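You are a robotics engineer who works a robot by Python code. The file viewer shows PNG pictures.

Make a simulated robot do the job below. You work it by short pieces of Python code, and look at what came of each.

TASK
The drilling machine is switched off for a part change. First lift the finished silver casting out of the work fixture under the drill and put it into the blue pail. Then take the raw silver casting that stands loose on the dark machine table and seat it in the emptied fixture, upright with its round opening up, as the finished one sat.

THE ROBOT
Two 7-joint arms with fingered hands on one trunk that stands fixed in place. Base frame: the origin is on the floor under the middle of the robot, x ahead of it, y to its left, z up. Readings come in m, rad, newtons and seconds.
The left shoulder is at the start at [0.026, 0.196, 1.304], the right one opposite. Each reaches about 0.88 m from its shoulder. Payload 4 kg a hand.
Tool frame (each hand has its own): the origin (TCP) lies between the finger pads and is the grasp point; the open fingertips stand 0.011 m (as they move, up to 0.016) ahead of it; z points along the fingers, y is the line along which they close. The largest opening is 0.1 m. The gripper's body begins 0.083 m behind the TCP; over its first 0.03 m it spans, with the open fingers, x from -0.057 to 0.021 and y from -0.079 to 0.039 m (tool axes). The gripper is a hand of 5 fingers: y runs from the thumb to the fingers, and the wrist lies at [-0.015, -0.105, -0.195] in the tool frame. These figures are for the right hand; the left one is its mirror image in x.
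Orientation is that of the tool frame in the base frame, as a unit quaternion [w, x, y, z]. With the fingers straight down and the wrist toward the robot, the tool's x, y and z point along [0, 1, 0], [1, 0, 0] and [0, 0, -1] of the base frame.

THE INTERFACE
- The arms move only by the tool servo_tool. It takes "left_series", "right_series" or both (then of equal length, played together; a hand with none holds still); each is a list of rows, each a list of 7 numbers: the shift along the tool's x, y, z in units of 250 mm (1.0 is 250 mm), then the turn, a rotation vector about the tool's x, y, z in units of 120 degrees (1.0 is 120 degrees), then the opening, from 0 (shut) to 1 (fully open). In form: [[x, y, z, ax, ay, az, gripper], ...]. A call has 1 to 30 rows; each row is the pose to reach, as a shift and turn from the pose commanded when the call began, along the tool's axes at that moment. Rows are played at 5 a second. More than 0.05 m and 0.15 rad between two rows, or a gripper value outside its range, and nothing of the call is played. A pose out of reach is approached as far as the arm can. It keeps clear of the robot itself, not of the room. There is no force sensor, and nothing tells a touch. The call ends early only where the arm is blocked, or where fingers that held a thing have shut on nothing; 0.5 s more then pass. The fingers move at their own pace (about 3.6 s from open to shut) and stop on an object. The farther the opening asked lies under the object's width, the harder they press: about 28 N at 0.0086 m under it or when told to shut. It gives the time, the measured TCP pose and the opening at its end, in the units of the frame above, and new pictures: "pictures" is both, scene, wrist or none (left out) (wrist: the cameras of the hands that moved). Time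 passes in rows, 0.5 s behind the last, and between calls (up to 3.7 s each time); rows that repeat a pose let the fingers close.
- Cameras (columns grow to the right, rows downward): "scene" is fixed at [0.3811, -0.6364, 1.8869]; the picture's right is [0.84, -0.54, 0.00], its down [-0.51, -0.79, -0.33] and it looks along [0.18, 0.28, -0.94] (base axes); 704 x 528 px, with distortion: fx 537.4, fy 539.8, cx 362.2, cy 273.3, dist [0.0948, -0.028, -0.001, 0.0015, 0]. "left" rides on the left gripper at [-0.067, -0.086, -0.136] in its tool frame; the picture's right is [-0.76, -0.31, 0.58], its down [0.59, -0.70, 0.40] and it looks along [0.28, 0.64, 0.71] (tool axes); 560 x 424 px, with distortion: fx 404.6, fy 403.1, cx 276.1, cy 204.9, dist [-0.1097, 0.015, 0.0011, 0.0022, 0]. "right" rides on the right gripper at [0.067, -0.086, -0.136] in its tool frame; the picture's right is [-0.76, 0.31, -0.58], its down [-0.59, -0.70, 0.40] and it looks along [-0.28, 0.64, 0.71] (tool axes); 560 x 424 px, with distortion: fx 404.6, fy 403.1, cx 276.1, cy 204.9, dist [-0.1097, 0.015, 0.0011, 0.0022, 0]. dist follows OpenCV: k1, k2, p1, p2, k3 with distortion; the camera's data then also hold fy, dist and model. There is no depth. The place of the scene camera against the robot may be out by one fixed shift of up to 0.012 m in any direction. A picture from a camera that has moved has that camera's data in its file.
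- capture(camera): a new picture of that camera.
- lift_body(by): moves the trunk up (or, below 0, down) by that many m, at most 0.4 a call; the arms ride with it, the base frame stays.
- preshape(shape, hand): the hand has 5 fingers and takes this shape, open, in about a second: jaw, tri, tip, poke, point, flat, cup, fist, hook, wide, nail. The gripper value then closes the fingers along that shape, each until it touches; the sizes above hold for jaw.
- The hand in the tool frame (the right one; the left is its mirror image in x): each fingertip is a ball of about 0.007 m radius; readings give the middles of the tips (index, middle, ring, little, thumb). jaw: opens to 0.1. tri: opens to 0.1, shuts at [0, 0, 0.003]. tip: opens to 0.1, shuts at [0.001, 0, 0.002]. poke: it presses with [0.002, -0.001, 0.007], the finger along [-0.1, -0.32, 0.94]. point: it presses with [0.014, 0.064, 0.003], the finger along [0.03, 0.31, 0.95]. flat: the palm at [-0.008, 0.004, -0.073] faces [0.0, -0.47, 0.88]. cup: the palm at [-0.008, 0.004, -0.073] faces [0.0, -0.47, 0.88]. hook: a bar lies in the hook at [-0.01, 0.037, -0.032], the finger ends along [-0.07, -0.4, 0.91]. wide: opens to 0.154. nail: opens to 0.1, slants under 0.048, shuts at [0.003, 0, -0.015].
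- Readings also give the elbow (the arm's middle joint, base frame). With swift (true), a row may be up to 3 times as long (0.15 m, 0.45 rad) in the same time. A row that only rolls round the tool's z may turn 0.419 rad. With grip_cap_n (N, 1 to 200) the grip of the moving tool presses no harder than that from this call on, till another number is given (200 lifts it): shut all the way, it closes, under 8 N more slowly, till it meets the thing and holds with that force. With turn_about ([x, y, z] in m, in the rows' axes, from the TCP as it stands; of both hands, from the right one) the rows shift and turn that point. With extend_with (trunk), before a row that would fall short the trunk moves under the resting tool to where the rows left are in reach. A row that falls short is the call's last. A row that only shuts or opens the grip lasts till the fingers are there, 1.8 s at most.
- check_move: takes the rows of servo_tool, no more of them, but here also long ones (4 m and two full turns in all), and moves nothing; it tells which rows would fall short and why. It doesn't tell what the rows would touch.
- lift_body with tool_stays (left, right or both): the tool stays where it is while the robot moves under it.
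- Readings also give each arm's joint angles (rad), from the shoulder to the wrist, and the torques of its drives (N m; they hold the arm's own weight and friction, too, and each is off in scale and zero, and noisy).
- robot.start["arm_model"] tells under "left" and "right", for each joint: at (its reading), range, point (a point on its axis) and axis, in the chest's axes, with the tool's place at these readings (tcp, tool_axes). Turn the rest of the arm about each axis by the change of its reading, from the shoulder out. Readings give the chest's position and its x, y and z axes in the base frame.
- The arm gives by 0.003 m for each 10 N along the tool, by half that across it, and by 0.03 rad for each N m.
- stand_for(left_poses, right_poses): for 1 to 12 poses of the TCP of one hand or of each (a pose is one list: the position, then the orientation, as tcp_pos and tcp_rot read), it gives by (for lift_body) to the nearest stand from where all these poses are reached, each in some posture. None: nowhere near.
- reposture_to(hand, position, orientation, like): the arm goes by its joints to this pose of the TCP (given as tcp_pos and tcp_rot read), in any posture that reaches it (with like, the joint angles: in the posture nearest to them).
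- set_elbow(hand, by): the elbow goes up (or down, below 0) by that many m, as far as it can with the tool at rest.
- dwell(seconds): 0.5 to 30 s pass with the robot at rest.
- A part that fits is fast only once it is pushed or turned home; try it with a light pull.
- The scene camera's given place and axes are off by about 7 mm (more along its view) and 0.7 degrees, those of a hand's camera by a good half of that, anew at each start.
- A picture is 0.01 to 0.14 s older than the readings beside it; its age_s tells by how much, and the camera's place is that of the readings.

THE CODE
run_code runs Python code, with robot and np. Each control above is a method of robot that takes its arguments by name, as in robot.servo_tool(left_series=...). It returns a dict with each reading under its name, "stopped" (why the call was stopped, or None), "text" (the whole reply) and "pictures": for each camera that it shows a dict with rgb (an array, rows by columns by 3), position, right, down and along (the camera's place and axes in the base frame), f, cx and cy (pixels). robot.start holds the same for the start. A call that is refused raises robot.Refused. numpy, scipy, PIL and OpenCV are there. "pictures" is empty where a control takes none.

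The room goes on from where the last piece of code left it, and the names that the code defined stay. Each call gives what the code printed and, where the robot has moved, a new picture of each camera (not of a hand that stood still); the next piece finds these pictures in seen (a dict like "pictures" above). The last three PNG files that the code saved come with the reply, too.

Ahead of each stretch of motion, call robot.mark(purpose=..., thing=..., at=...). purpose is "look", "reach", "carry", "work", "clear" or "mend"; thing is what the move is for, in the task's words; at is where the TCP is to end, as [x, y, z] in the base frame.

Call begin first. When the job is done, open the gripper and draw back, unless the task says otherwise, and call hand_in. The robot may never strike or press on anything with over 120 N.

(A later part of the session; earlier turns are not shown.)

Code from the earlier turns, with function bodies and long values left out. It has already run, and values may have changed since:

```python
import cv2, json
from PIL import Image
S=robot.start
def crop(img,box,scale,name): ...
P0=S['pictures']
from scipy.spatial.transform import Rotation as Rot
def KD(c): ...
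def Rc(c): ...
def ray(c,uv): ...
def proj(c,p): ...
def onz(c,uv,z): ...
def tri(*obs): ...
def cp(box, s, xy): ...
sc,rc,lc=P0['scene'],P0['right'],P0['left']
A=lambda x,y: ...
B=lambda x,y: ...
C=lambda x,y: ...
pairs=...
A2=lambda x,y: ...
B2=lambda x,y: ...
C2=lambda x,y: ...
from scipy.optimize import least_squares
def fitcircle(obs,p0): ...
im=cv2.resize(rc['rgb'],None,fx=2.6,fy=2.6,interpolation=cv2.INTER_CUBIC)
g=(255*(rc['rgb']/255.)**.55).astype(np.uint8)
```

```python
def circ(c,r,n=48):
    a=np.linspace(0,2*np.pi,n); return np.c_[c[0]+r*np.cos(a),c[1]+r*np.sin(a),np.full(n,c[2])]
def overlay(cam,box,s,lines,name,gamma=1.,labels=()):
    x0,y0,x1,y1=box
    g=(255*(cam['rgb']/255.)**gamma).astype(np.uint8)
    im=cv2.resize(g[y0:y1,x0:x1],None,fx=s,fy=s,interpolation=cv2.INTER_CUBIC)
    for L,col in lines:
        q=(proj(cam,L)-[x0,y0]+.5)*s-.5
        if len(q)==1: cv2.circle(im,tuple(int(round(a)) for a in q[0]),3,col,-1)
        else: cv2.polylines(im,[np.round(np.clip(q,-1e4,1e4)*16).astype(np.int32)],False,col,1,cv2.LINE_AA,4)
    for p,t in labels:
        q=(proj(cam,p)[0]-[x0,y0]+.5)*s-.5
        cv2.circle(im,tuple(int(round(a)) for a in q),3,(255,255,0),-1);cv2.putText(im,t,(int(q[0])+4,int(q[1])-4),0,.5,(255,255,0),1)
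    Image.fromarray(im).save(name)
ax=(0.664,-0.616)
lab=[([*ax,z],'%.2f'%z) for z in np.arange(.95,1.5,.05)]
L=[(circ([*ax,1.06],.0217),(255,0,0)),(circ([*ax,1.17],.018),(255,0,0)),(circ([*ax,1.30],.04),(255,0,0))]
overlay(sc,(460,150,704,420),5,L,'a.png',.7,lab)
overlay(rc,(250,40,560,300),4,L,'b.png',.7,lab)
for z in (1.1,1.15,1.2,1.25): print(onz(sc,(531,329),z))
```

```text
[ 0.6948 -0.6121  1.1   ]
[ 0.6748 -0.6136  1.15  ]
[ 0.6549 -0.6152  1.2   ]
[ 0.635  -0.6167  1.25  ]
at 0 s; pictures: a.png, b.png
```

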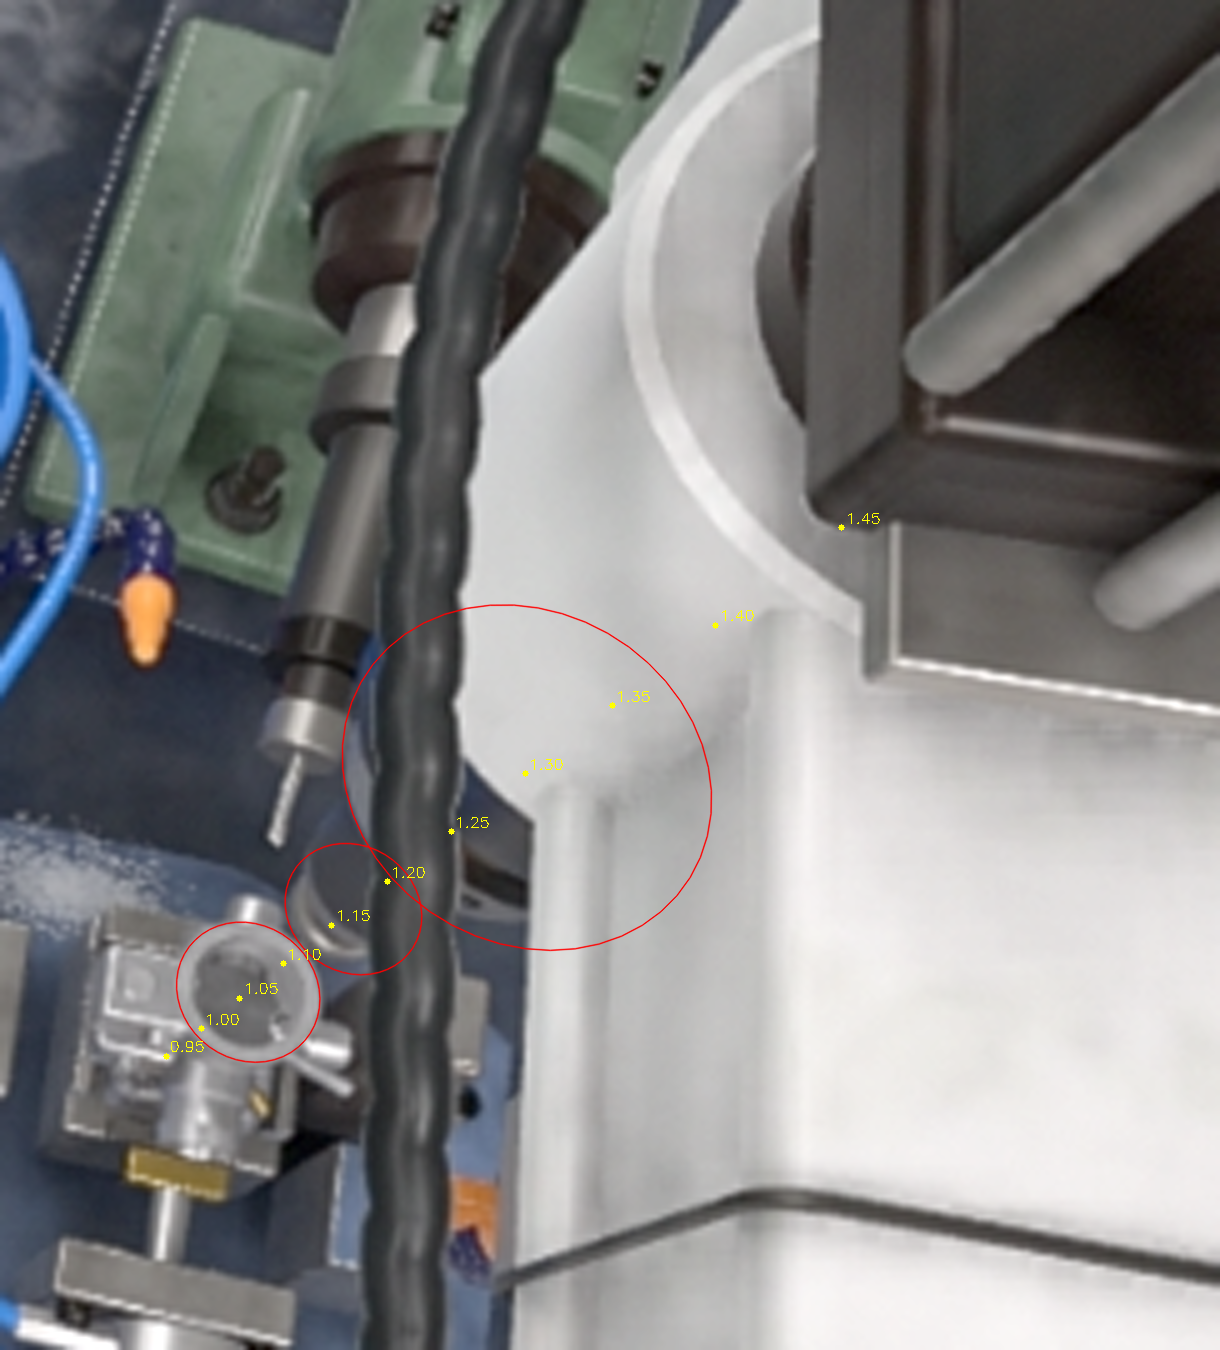

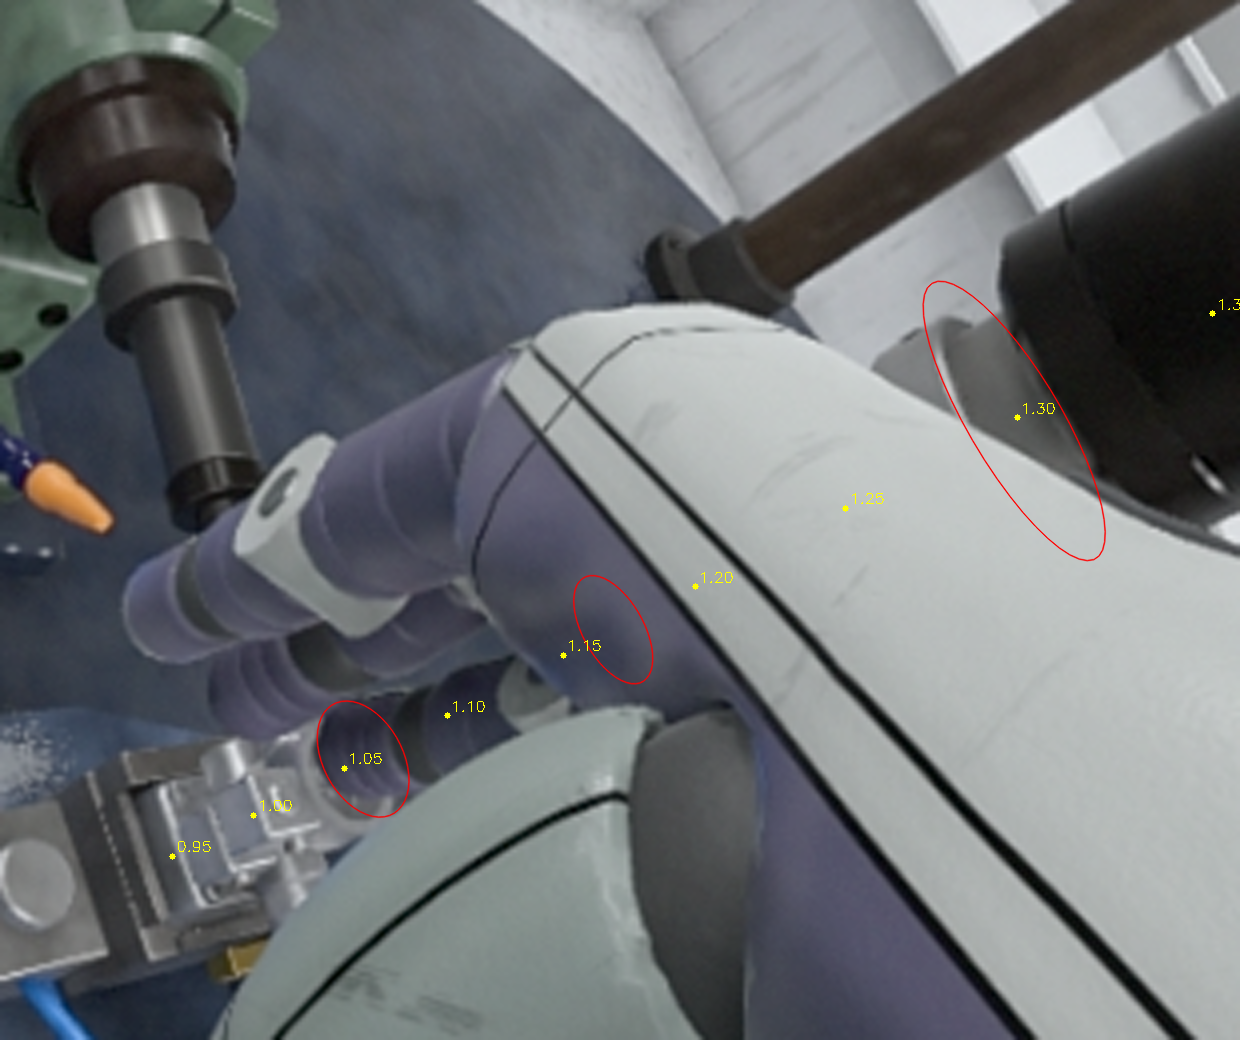

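```python
AM=S['arm_model']['right']
q0=np.array(AM['at']);PT=np.array(AM['point']);AX=np.array(AM['axis']);AX/=np.linalg.norm(AX,axis=1)[:,None];RG=np.array(AM['range'])
T0=np.array(AM['tcp']);R0=np.array(AM['tool_axes']).T
def q2R(q): return Rot.from_quat([q[1],q[2],q[3],q[0]]).as_matrix()
def R2q(R): x=Rot.from_matrix(R).as_quat(); return [float(x[3]),float(x[0]),float(x[1]),float(x[2])]
def rodr(a,t):
    K=np.array([[0,-a[2],a[1]],[a[2],0,-a[0]],[-a[1],a[0],0]]);return np.eye(3)+np.sin(t)*K+(1-np.cos(t))*K@K
def fk(q,ch):
    R=ch[1].copy();t=ch[0].copy();pts=[]
    for i in range(7):
        pts.append(R@PT[i]+t)
        Ri=rodr(AX[i],q[i]-q0[i]); t=R@(PT[i]-Ri@PT[i])+t; R=R@Ri
    return R@T0+t,R@R0,np.array(pts)
chest=lambda r:(np.array(r['chest position']),np.array(r['chest axes']).T)
print(fk(np.array(S['right_joint angles']),chest(S)))
Rz=lambda d:rodr([0,0,1],np.radians(d));Ry=lambda d:rodr([0,1,0],np.radians(d));Rx=lambda d:rodr([1,0,0],np.radians(d))
Rdown=np.array([[0,1,0],[1,0,0],[0,0,-1.]]).T
def Rside(head,pitch,roll=0): # fingers heading, pitch below horizontal; thumb on the left
    return Rz(head)@Rx(roll)@Ry(pitch)@np.array([[0,0,1],[0,-1,0],[1,0,0.]]).T
r=robot.stand_for(right_poses=[[.664,-.616,1.05]+R2q(Rz(-33)@Rdown)]);print(r)
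for x in (.75,.8,.85,.9,.95,1.0):
    print(x,[robot.stand_for(right_poses=[[x,-.196,z]+R2q(Rdown)]).get('by') for z in (.5,.6,.7,.8,.9,1.0,1.1,1.2,1.3)])
a=onz(sc,B(575,436),.88);b=onz(sc,B(668,406),.88);print(np.degrees(np.arctan2(*(b-a)[1::-1])))
a=onz(sc,A(462,452),1.03);b=onz(sc,A(362,435),1.03);print(np.degrees(np.arctan2(*(b-a)[1::-1])))
```

```text
(array([ 0.3853, -0.4363,  1.2862]), array([[-0.0002,  1.    , -0.0015],
       [ 1.    ,  0.0001,  0.001 ],
       [ 0.001 , -0.0015, -1.    ]]), array([[ 0.0256, -0.1261,  1.3034],
       [ 0.0256, -0.1971,  1.3034],
       [ 0.0058, -0.296 ,  1.3243],
       [-0.0128, -0.5296,  1.3851],
       [ 0.0858, -0.5234,  1.4232],
       [ 0.2804, -0.4514,  1.4813],
       [ 0.3134, -0.4514,  1.4373]]))
{'stopped': None, 'text': 'by: None', 'by': None, 'pictures': {}}
0.75 [-0.5, -0.5, -0.4, -0.4, -0.4, -0.2, 0.0, 0.0, 0.2]
0.8 [-0.5, -0.5, -0.5, -0.5, -0.4, None, None, None, None]
0.85 [-0.5, -0.5, -0.5, -0.5, None, None, None, None, None]
0.9 [None, None, None, None, None, None, None, None, None]
0.95 [None, None, None, None, None, None, None, None, None]
1.0 [None, None, None, None, None, None, None, None, None]
-15.992760058445073
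137.58970427745692
at 0 s; pictures: scene
```

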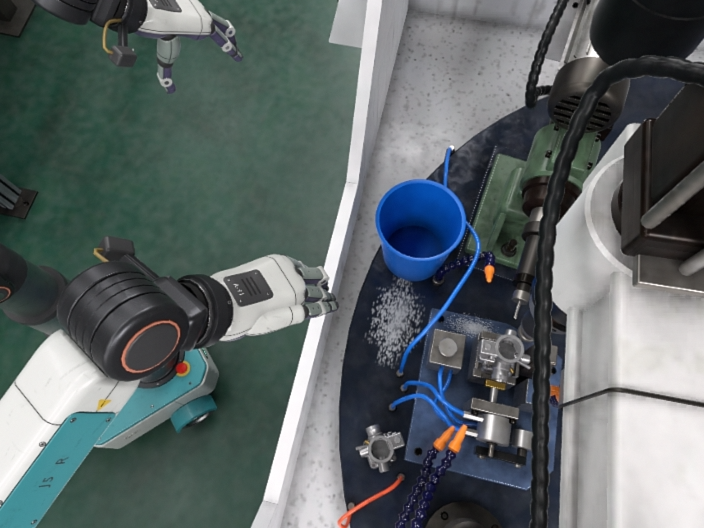

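```python
def fkJ(q,ch):
    R=ch[1].copy();t=ch[0].copy();pts=[];axs=[]
    for i in range(7):
        pts.append(R@PT[i]+t);axs.append(R@AX[i])
        Ri=rodr(AX[i],q[i]-q0[i]); t=R@(PT[i]-Ri@PT[i])+t; R=R@Ri
    p=R@T0+t;pts=np.array(pts);axs=np.array(axs)
    return p,R@R0,pts,np.r_[np.cross(axs,p-pts).T,axs.T]
def rv(R): return cv2.Rodrigues(R)[0].ravel()
def ik(p,R,ch,q,it=60,m=.06):
    q=np.array(q,float)
    for k in range(it):
        pp,RR,pts,J=fkJ(q,ch); e=np.r_[p-pp,.25*rv(R@RR.T)]; J[3:]*=.25
        n=np.linalg.norm(e)
        if n<2e-4:break
        free=np.ones(7,bool)
        for _ in range(2):
            Jf=J*free; d=Jf.T@np.linalg.solve(Jf@Jf.T+(1e-5+.02*n)*np.eye(6),e)
            free&=~(((q<=RG[:,0]+m+1e-6)&(d<0))|((q>=RG[:,1]-m-1e-6)&(d>0)))
        q=np.clip(q+d*min(1,.5/(np.abs(d).max()+1e-9)),RG[:,0]+m,RG[:,1]-m)
    return q,n,pts
ch0=chest(S)
chz=lambda dz:(ch0[0]+[0,0,dz],ch0[1])
rng=np.random.default_rng(0)
seeds=[q0]+[np.array([1.0,.9,a,.8,b,c,0]) for a in(-1,.8) for b in (-1.5,1.5) for c in(-1,1)]
def feas(p,R,ch):
    w=p+R@np.array([-.015,-.105,-.195]); d=np.linalg.norm(w-(ch[0]+ch[1]@PT[1]))
    if d>.675: return None,d
    for s in seeds:
        q,n,_=ik(p,R,ch,s,40)
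        if n<1e-3: return q,d
    return None,d
F=np.array([.668,-.616,1.04]);W=np.array([.423,-.631,.89])
import time;t=time.time()
for pitch in (30,45,60):
    print('pitch',pitch)
    print(' fix',[(h,round(float(d),3)) for h in range(-60,121,15) for q,d in [feas(F,Rside(h,pitch),chz(-.15))] if q is not None])
    print(' raw',[(h,round(float(d),3)) for h in range(-180,180,15) for q,d in [feas(W,Rside(h,pitch),chz(-.15))] if q is not None])
print(time.time()-t)
```

```text
pitch 30
 fix [(-45, 0.632), (-30, 0.594), (-15, 0.569), (0, 0.563), (15, 0.575), (30, 0.604), (45, 0.646)]
 raw [(-105, 0.643), (-90, 0.592), (-75, 0.542), (-60, 0.494), (-45, 0.456), (-30, 0.43), (-15, 0.423), (0, 0.435), (15, 0.464), (30, 0.505), (45, 0.553), (60, 0.604), (75, 0.654)]
pitch 45
 fix [(-45, 0.657), (-30, 0.621), (-15, 0.596), (0, 0.585), (15, 0.591), (30, 0.612), (45, 0.646)]
 raw [(-105, 0.639), (-90, 0.594), (-75, 0.548), (-60, 0.504), (-45, 0.467), (-30, 0.44), (-15, 0.429), (0, 0.434), (15, 0.456), (30, 0.489), (45, 0.531), (60, 0.577), (75, 0.623)]
pitch 60
 fix [(-30, 0.66), (-15, 0.634), (0, 0.62), (15, 0.617), (30, 0.627), (45, 0.649)]
 raw [(-105, 0.644), (-90, 0.606), (-75, 0.567), (-60, 0.529), (-45, 0.494), (-30, 0.468), (-15, 0.451), (0, 0.448), (15, 0.458), (30, 0.481), (45, 0.512), (60, 0.549), (75, 0.588), (90, 0.626), (105, 0.662)]
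0.48601484298706055
at 0 s; pictures: none, as the robot has not moved
```

```python
def tocast(c,org,yaw):
    R=Rz(yaw).T; d=dict(c); d['position']=R@(np.array(c['position'])-org)
    for k in('right','down','along'): d[k]=R@np.array(c[k])
    return d
Fo=onz(sc,A(538,409),1.05);Wo=onz(sc,B(461,443),.91)
cf=tocast(sc,Fo,-44);cw=tocast(sc,Wo,164);cr=tocast(rc,Fo,-44)
for k,a,b in [('disc',(405,398),(605,362)),('lugc',(362,435),(634,297)),('lever',(662,528),(232,436)),('boss',(660,478),(276,490)),('small',(553,298),(492,650)),('big',(475,610),(380,228)),('brass',(550,543),(332,380))]:
    print(k,*tri((cf,A(*a)),(cw,B(*b))))
ims=[robot.capture(camera='scene')['pictures']['scene']['rgb'].astype(float) for i in range(6)]
imr=[robot.capture(camera='right')['pictures']['right']['rgb'].astype(float) for i in range(6)]
print(np.std(ims,0).mean(),np.std(imr,0).mean())
def sharp(img,box,s,name,g=.8):
    x0,y0,x1,y1=box
    c=cv2.resize(np.float32(img[y0:y1,x0:x1]),None,fx=s,fy=s,interpolation=cv2.INTER_LANCZOS4)
    c=c+.6*(c-cv2.GaussianBlur(c,(0,0),s*1.0))
    Image.fromarray((255*(np.clip(c,0,255)/255)**g).astype(np.uint8)).save(name)
sharp(np.mean(ims,0),(460,318,540,398),14,'a.png')
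sharp(np.mean(imr,0),(265,210,355,295),13,'b.png')
sharp(np.mean(imr,0),(170,370,250,424),13,'c.png')
```

```text
disc [-0.0322 -0.0047 -0.0018] [0.0018, 0.0018]
lugc [-0.0414 -0.0148 -0.0077] [0.0012, 0.0012]
lever [ 0.0423 -0.0157 -0.0349] [0.0011, 0.0011]
boss [ 0.0375 -0.0041 -0.0253] [0.002, 0.002]
small [ 0.0051  0.0362 -0.0197] [0.0005, 0.0005]
big [ 0.0012 -0.0446 -0.0533] [0.0002, 0.0002]
brass [ 0.0197 -0.0206 -0.0592] [0.0009, 0.0009]
0.682942774966535 3.7510004936501713
at 0 s; pictures: a.png, b.png, c.png
```

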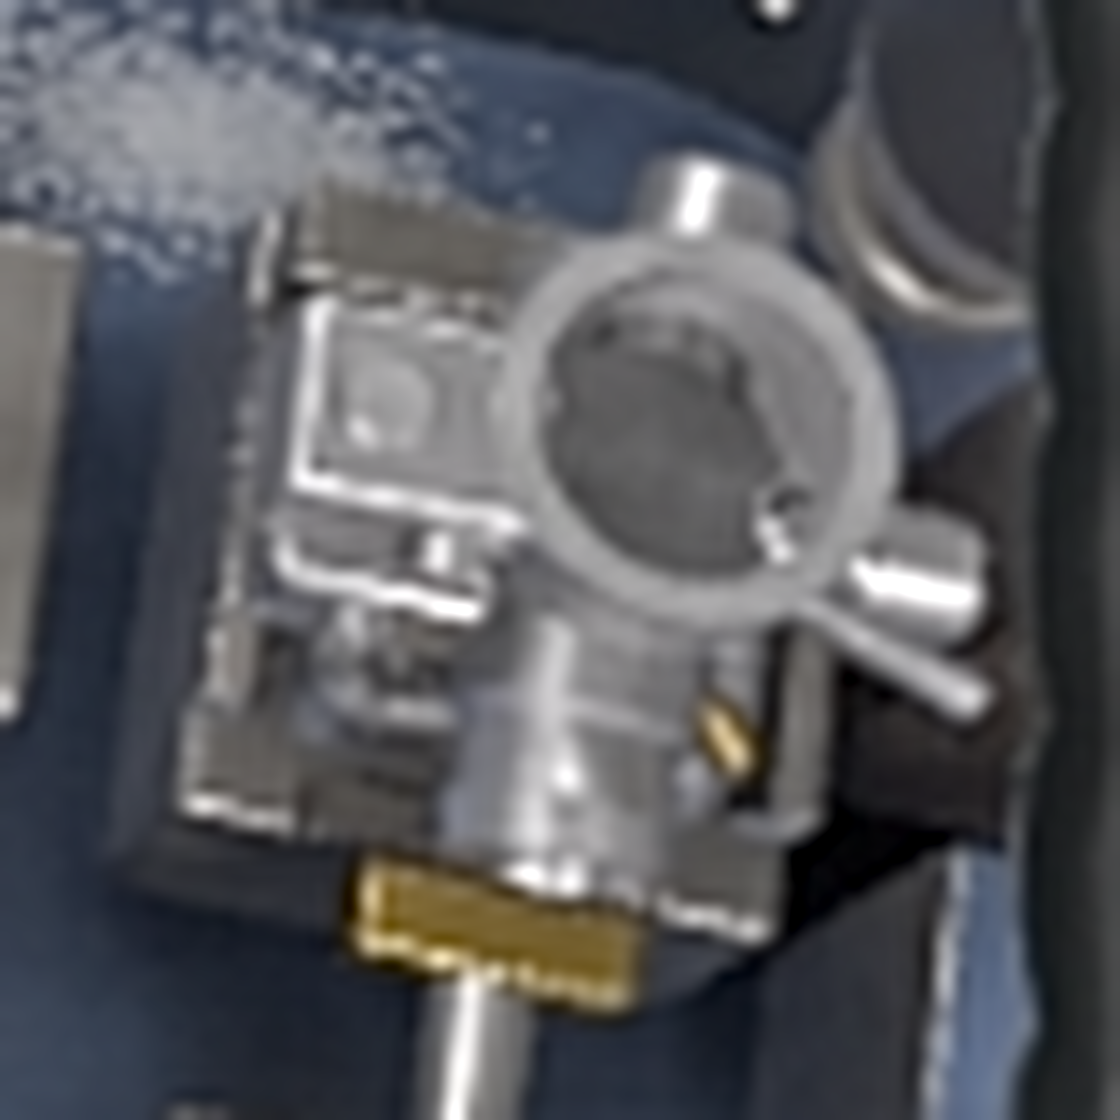

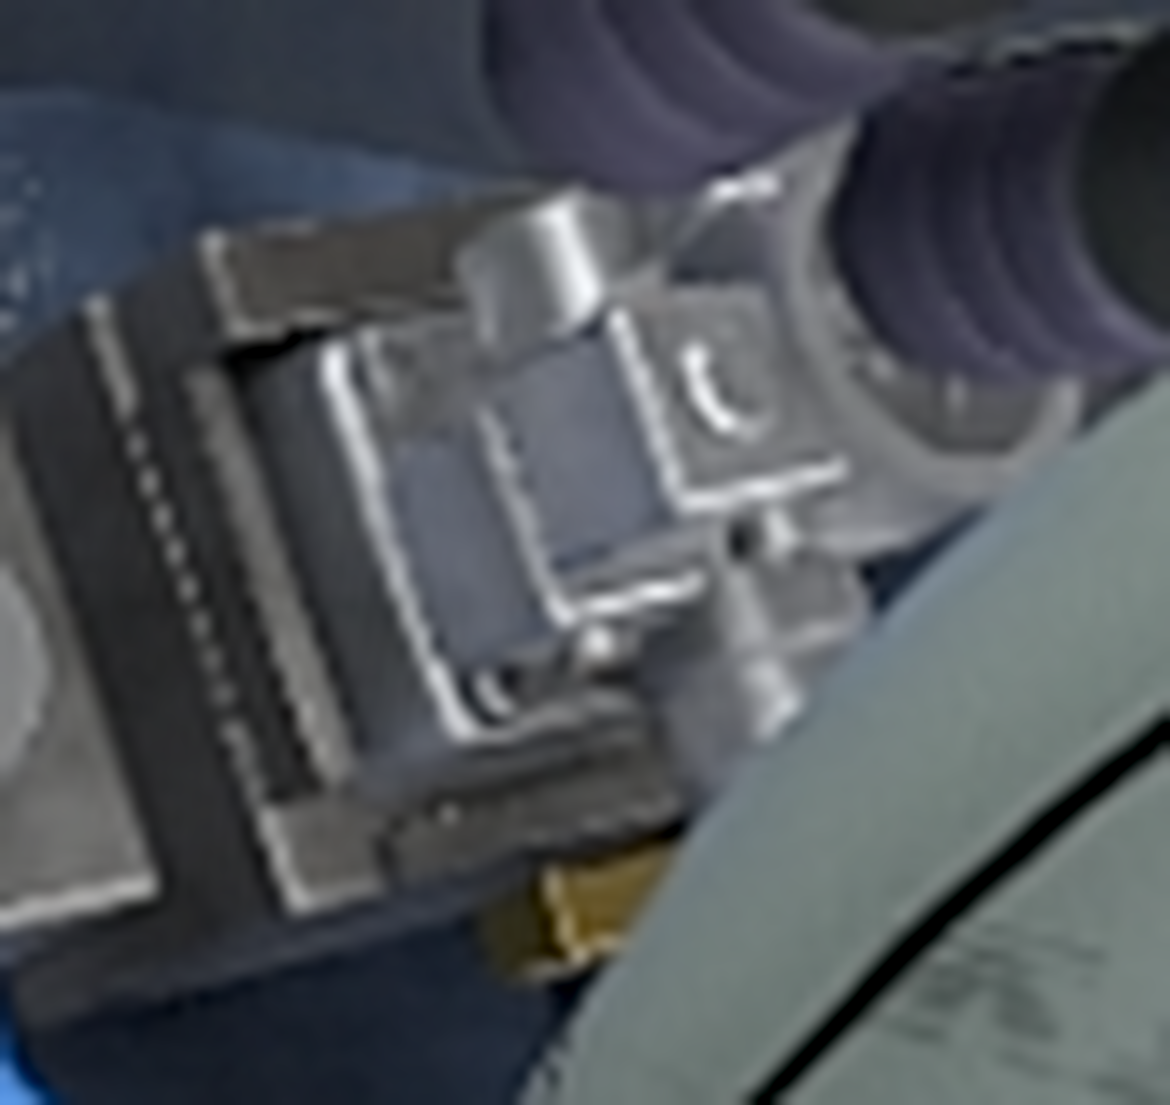

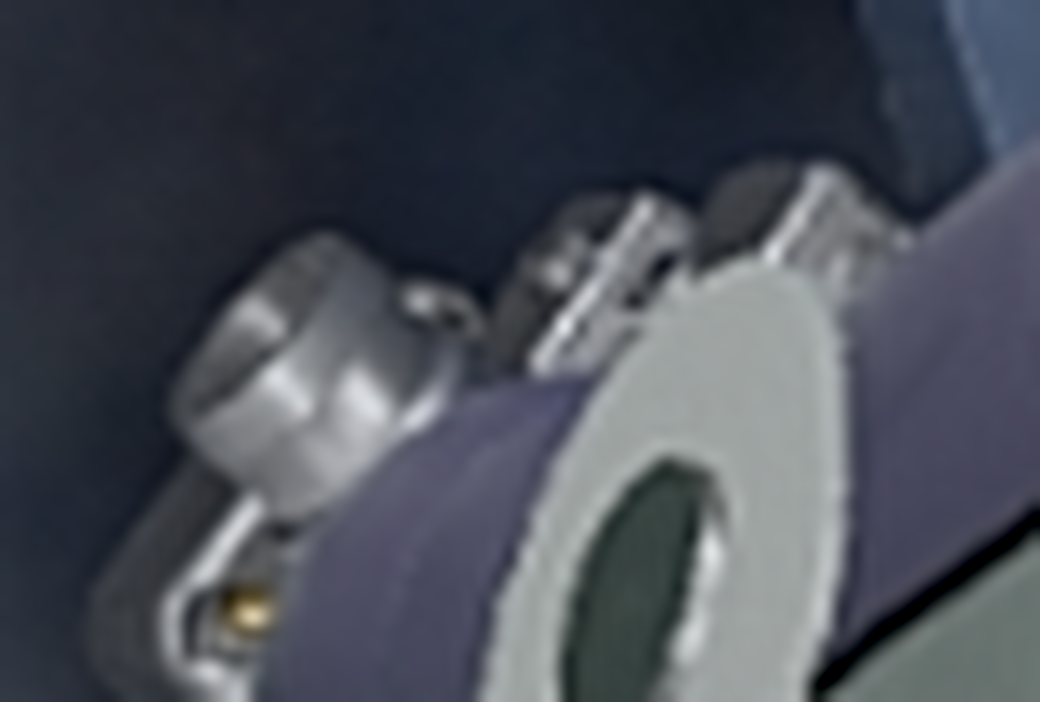

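```python
from scipy.spatial.transform import Slerp
from scipy.interpolate import PchipInterpolator
class St: pass
st=St(); st.p=np.array(S['right_tcp_pos']); st.R=q2R(S['right_tcp_rot']); st.g=1.; st.last=S
def rows_of(poses):
    return [[*map(float,st.R.T@(p-st.p)/.25),*map(float,rv(st.R.T@R)/np.radians(120)),float(np.clip(g,0,1))] for p,R,g in poses]
def path(way,v=.035,w=.125,nmin=3,smooth=0):
    # way: list of (p,R,g); corner-rounded, eased
    W_=[(st.p,st.R,st.g)]+[(np.array(p,float),R,g) for p,R,g in way]
    d=[max(np.linalg.norm(b[0]-a[0])/v,np.linalg.norm(rv(a[1].T@b[1]))/w,1e-3) for a,b in zip(W_,W_[1:])]
    s=np.r_[0,np.cumsum(d)]; n=max(nmin,int(np.ceil(s[-1]+2)))
    vel=np.minimum(1,np.minimum(np.arange(1,n+1),np.arange(n,0,-1))/3.); u=np.cumsum(vel)/vel.sum()*s[-1]; u[-1]=s[-1]
    P=PchipInterpolator(s,np.array([a[0] for a in W_]))(u)
    Rs=Slerp(s,Rot.from_matrix([a[1] for a in W_]))(u).as_matrix()
    G=np.interp(u,s,[a[2] for a in W_])
    return list(zip(P,Rs,G))
def report(r):
    st.last=r
    p=np.array(r['right_tcp_pos']);R=q2R(r['right_tcp_rot'])
    print('t',r['t'],'stopped',r['stopped'],'tcp',p,'err mm',(p-st.p)*1000,'rot err deg',np.degrees(rv(R@st.R.T)),'w',r['right_width'])
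    print(' q',r['right_joint angles'],'tau',r['right_joint torques'],'elbow',r['right_elbow'],'chest',r['chest position']);print(' tips',r['right_fingertips'])
def play(poses,pictures='both',**k):
    r=robot.servo_tool(right_series=rows_of(poses),pictures=pictures,**k)
    st.p,st.R,st.g=poses[-1]; report(r)
    if r['stopped']: print(r['text'])
    return r
def check(poses): print(len(poses),robot.check_move(right_series=rows_of(poses))['text'])
Rs0=q2R(S['right_tcp_rot']);CAMp=Rs0.T@(rc['position']-np.array(S['right_tcp_pos']));CAMR=Rs0.T@Rc(rc)
def simcam(p,R,base=rc):
    c=dict(base);c['position']=p+R@CAMp;M=R@CAMR;c['right'],c['down'],c['along']=M.T;return c
lab=[([*ax,z],'%.2f'%z) for z in np.arange(.95,1.3,.05)]+[(Wo,'raw')]
L=[(circ([*ax,1.05],.022),(255,0,0)),(circ([*ax,.96],.04),(255,0,0))]
p1=np.array([.53,-.49,1.16]);R1=Rside(-15,60)
overlay(simcam(p1,R1),(0,0,560,424),1.5,L,'a.png',1,lab)
overlay(simcam(np.array([.52,-.51,1.13]),R1),(0,0,560,424),1.5,L,'b.png',1,lab)
check(path([(p1,R1,1)]))
```

```text
18 every row is in reach
right fingertips at the last pose, as now bent (base frame): [[0.521, -0.544, 1.163], [0.508, -0.543, 1.151], [0.492, -0.538, 1.146], [0.47, -0.528, 1.157], [0.546, -0.434, 1.158]]
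at 0 s; pictures: scene, a.png, b.png
```

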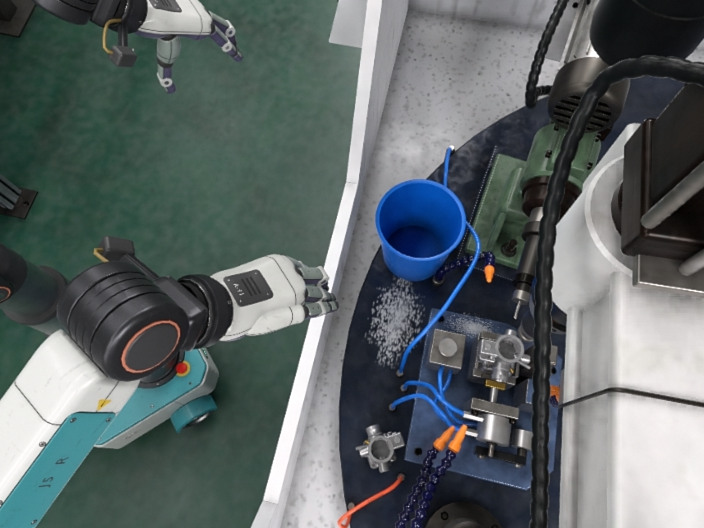

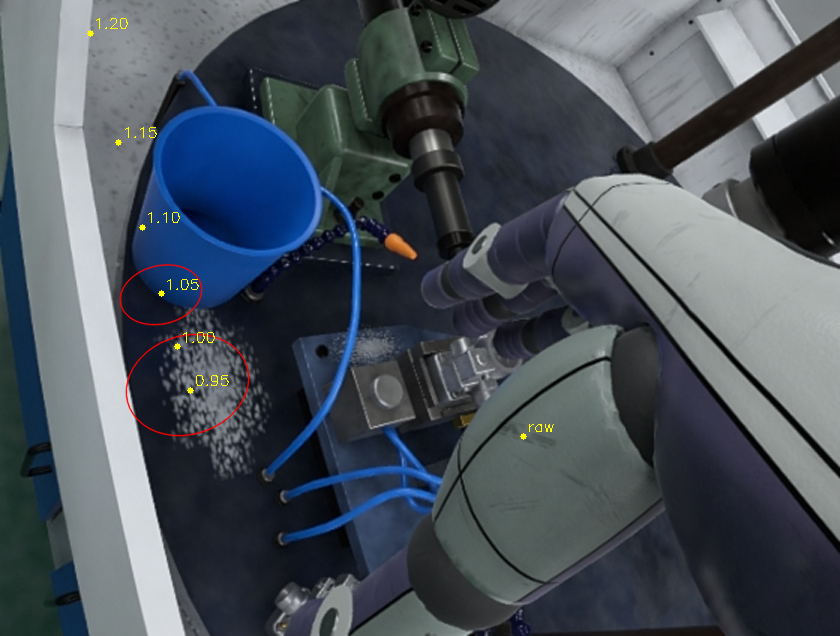

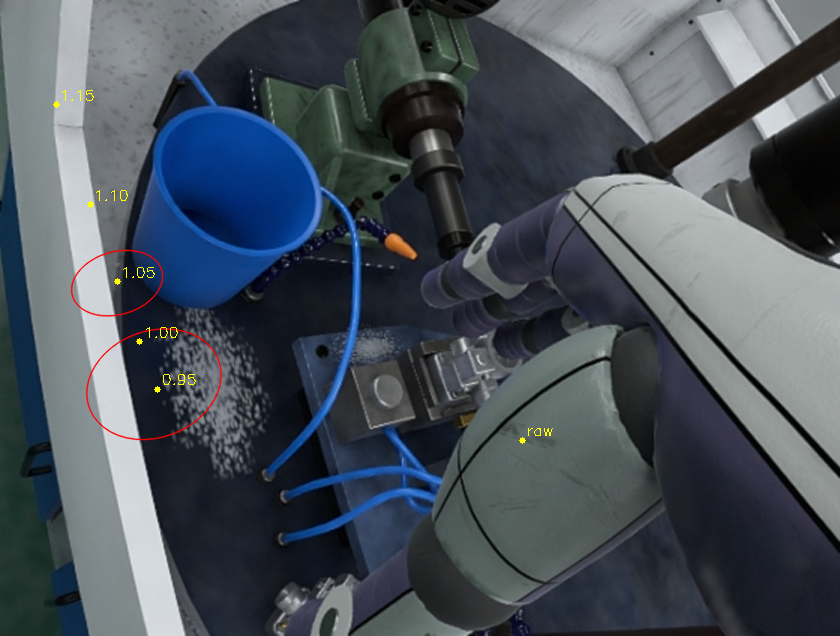

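```python
V={}
def grab(name,n=5,r=None):
    r=r or st.last; d={'tcp':np.array(r['right_tcp_pos']),'R':q2R(r['right_tcp_rot']),'tips':np.array(r['right_fingertips']),'r':r}
    for cam in('scene','right'):
        cs=[robot.capture(camera=cam)['pictures'][cam] for i in range(n if cam=='right' else 2)]
        c=dict(cs[-1]); c['rgb']=np.mean([a['rgb'] for a in cs],0).round().astype(np.uint8); d[cam]=c
    V[name]=d; return d
grab('v0')
robot.mark(purpose='reach',thing='finished silver casting',at=[0.666,-0.616,1.04])
r=robot.preshape(shape='tri',hand='right'); report(r)
r=play(path([([.55,-.505,1.155],Rside(-15,60),.85)]),pictures='none')
v=grab('v1')
crop(v['right']['rgb'],(0,0,300,424),3.5,'a.png')
crop(v['scene']['rgb'],(250,50,600,430),3.5,'b.png')
```

```text
t 0.9 stopped None tcp [ 0.3859 -0.436   1.2874] err mm [-0.1 -0.1  0. ] rot err deg [0. 0. 0.] w 0.0999
 q [0.78, 1.854, -0.36, 2.026, 1.73, -1.237, 0.361] tau [5.23, 10.32, 7.36, -1.71, -0.31, 0.71, 0.09] elbow [-0.012, -0.5298, 1.385] chest [0.0061, -0.0011, 1.3035]
 tips [[0.0091, 0.0551, 0.0003], [-0.009, 0.0567, 0.0042], [-0.0246, -0.0144, -0.0352], [-0.0353, -0.0131, -0.0413], [-0.0007, -0.0586, 0.0027]]
t 5.0 stopped None tcp [ 0.5519 -0.5056  1.1546] err mm [ 1.9 -0.6 -0.4] rot err deg [ 0.0758 -0.2972 -0.0784] w 0.0846
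 q [0.833, 0.942, -0.443, 1.71, 0.278, -1.967, 2.032] tau [14.31, 8.66, 6.06, 3.75, -0.88, 0.37, 0.04] elbow [0.2003, -0.4662, 1.1775] chest [0.0062, -0.0011, 1.3035]
 tips [[0.0089, 0.0477, 0.0021], [-0.0097, 0.0499, 0.0043], [-0.0235, -0.0161, -0.0417], [-0.033, -0.0164, -0.0482], [-0.0001, -0.0502, 0.0025]]
at 5 s; pictures: scene, right, a.png, b.png
```

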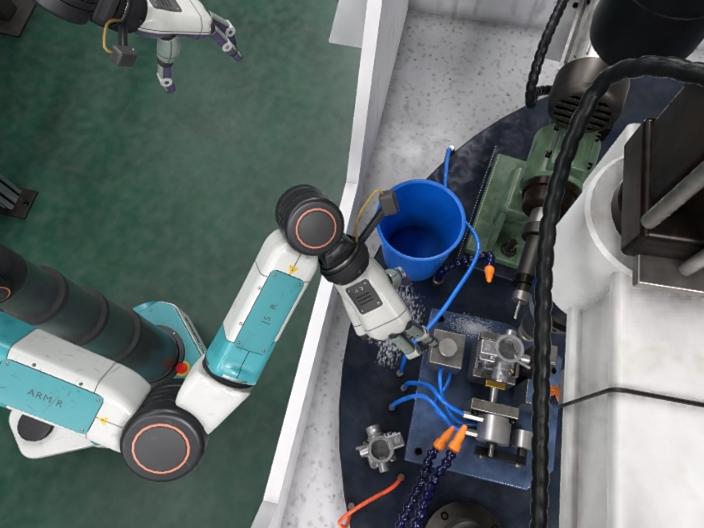

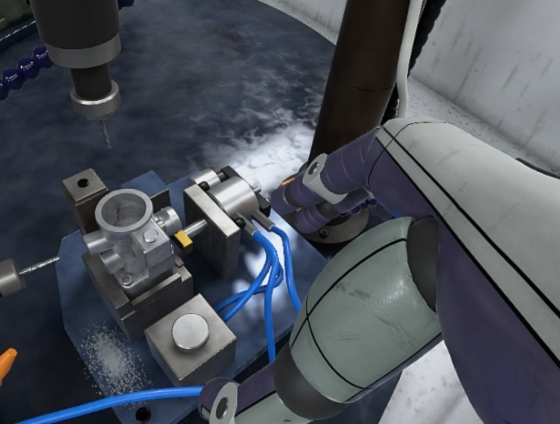

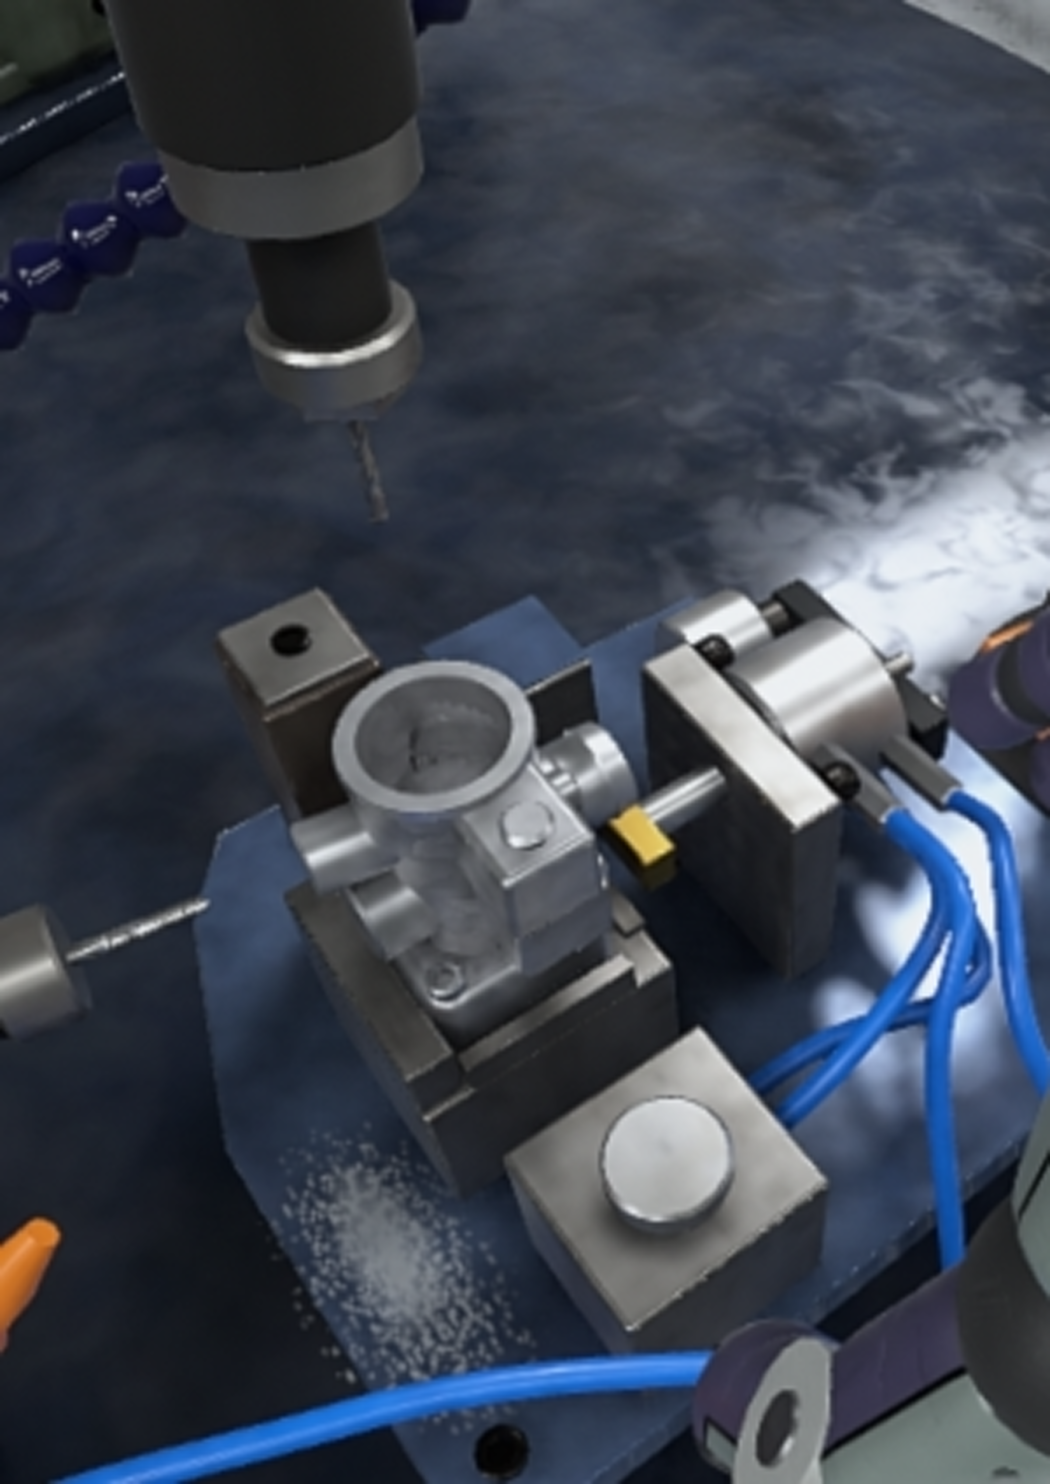

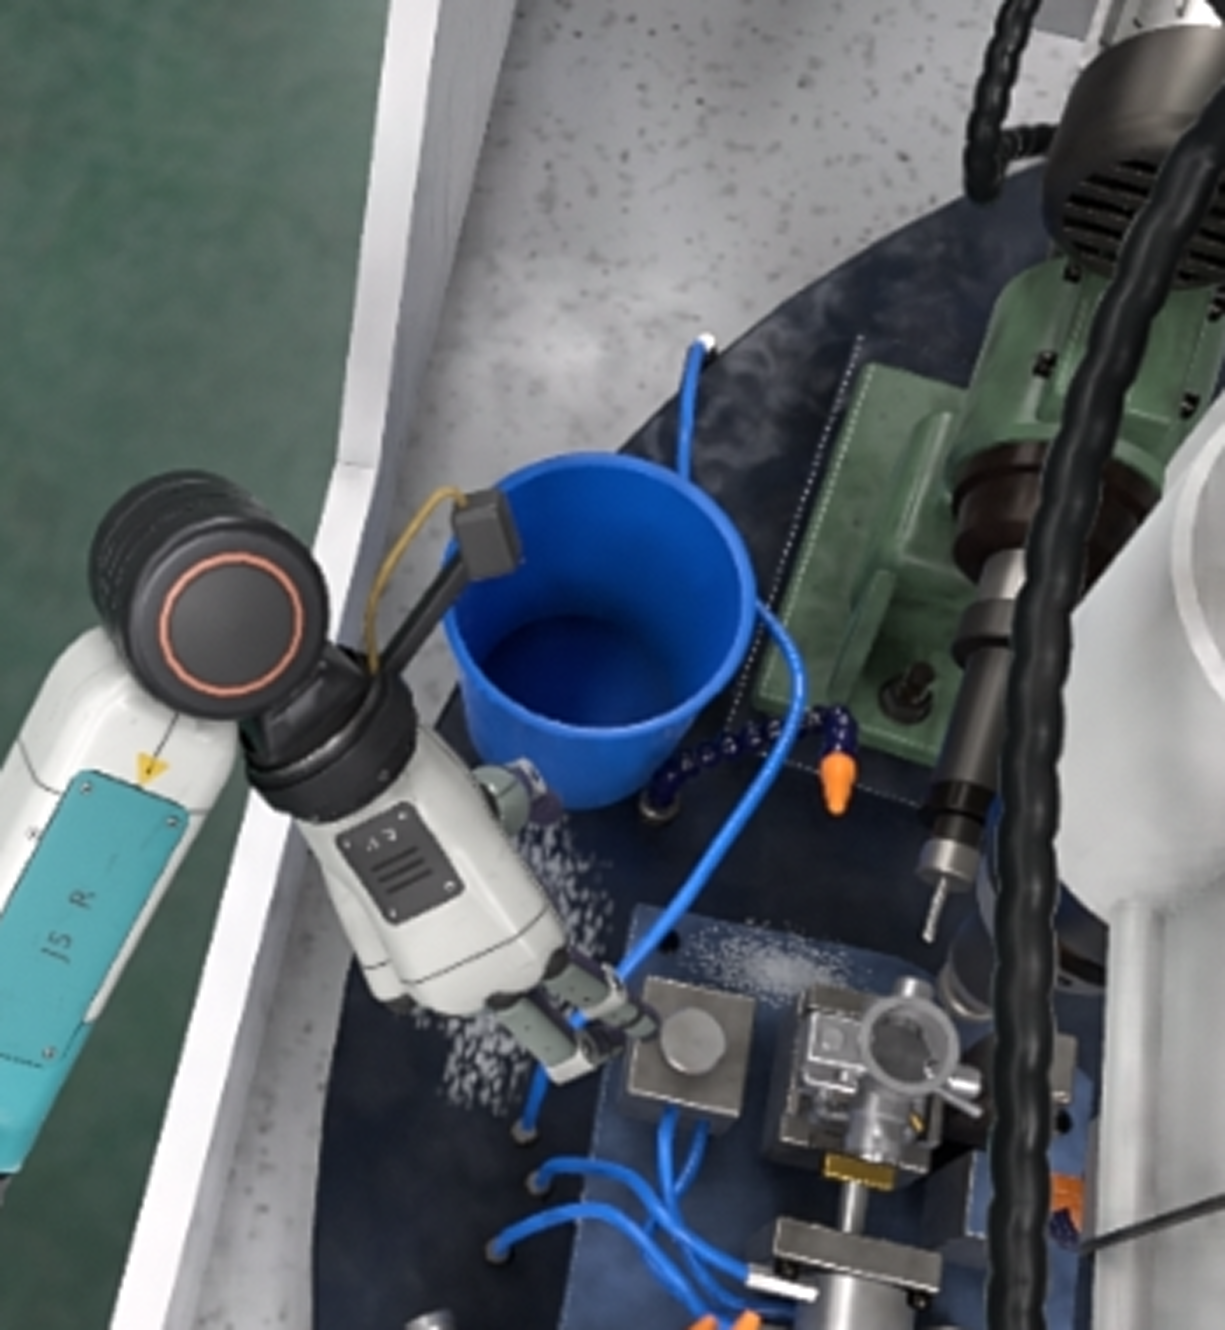

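```python
def gridcrop(img,box,s,name,g=.75,step=10):
    x0,y0,x1,y1=box
    c=cv2.resize(np.float32(img[y0:y1,x0:x1]),None,fx=s,fy=s,interpolation=cv2.INTER_CUBIC)
    c=c+.5*(c-cv2.GaussianBlur(c,(0,0),s*1.0))
    im=(255*(np.clip(c,0,255)/255)**g).astype(np.uint8)
    Image.fromarray(im).save(name)
gridcrop(V['v1']['right']['rgb'],(55,160,215,350),7,'a.png')
gridcrop(V['v1']['right']['rgb'],(120,150,300,424),5,'b.png')
gridcrop(V['v0']['right']['rgb'],(170,200,345,370),8,'c.png')
```

```text
at 5 s; pictures: a.png, b.png, c.png
```

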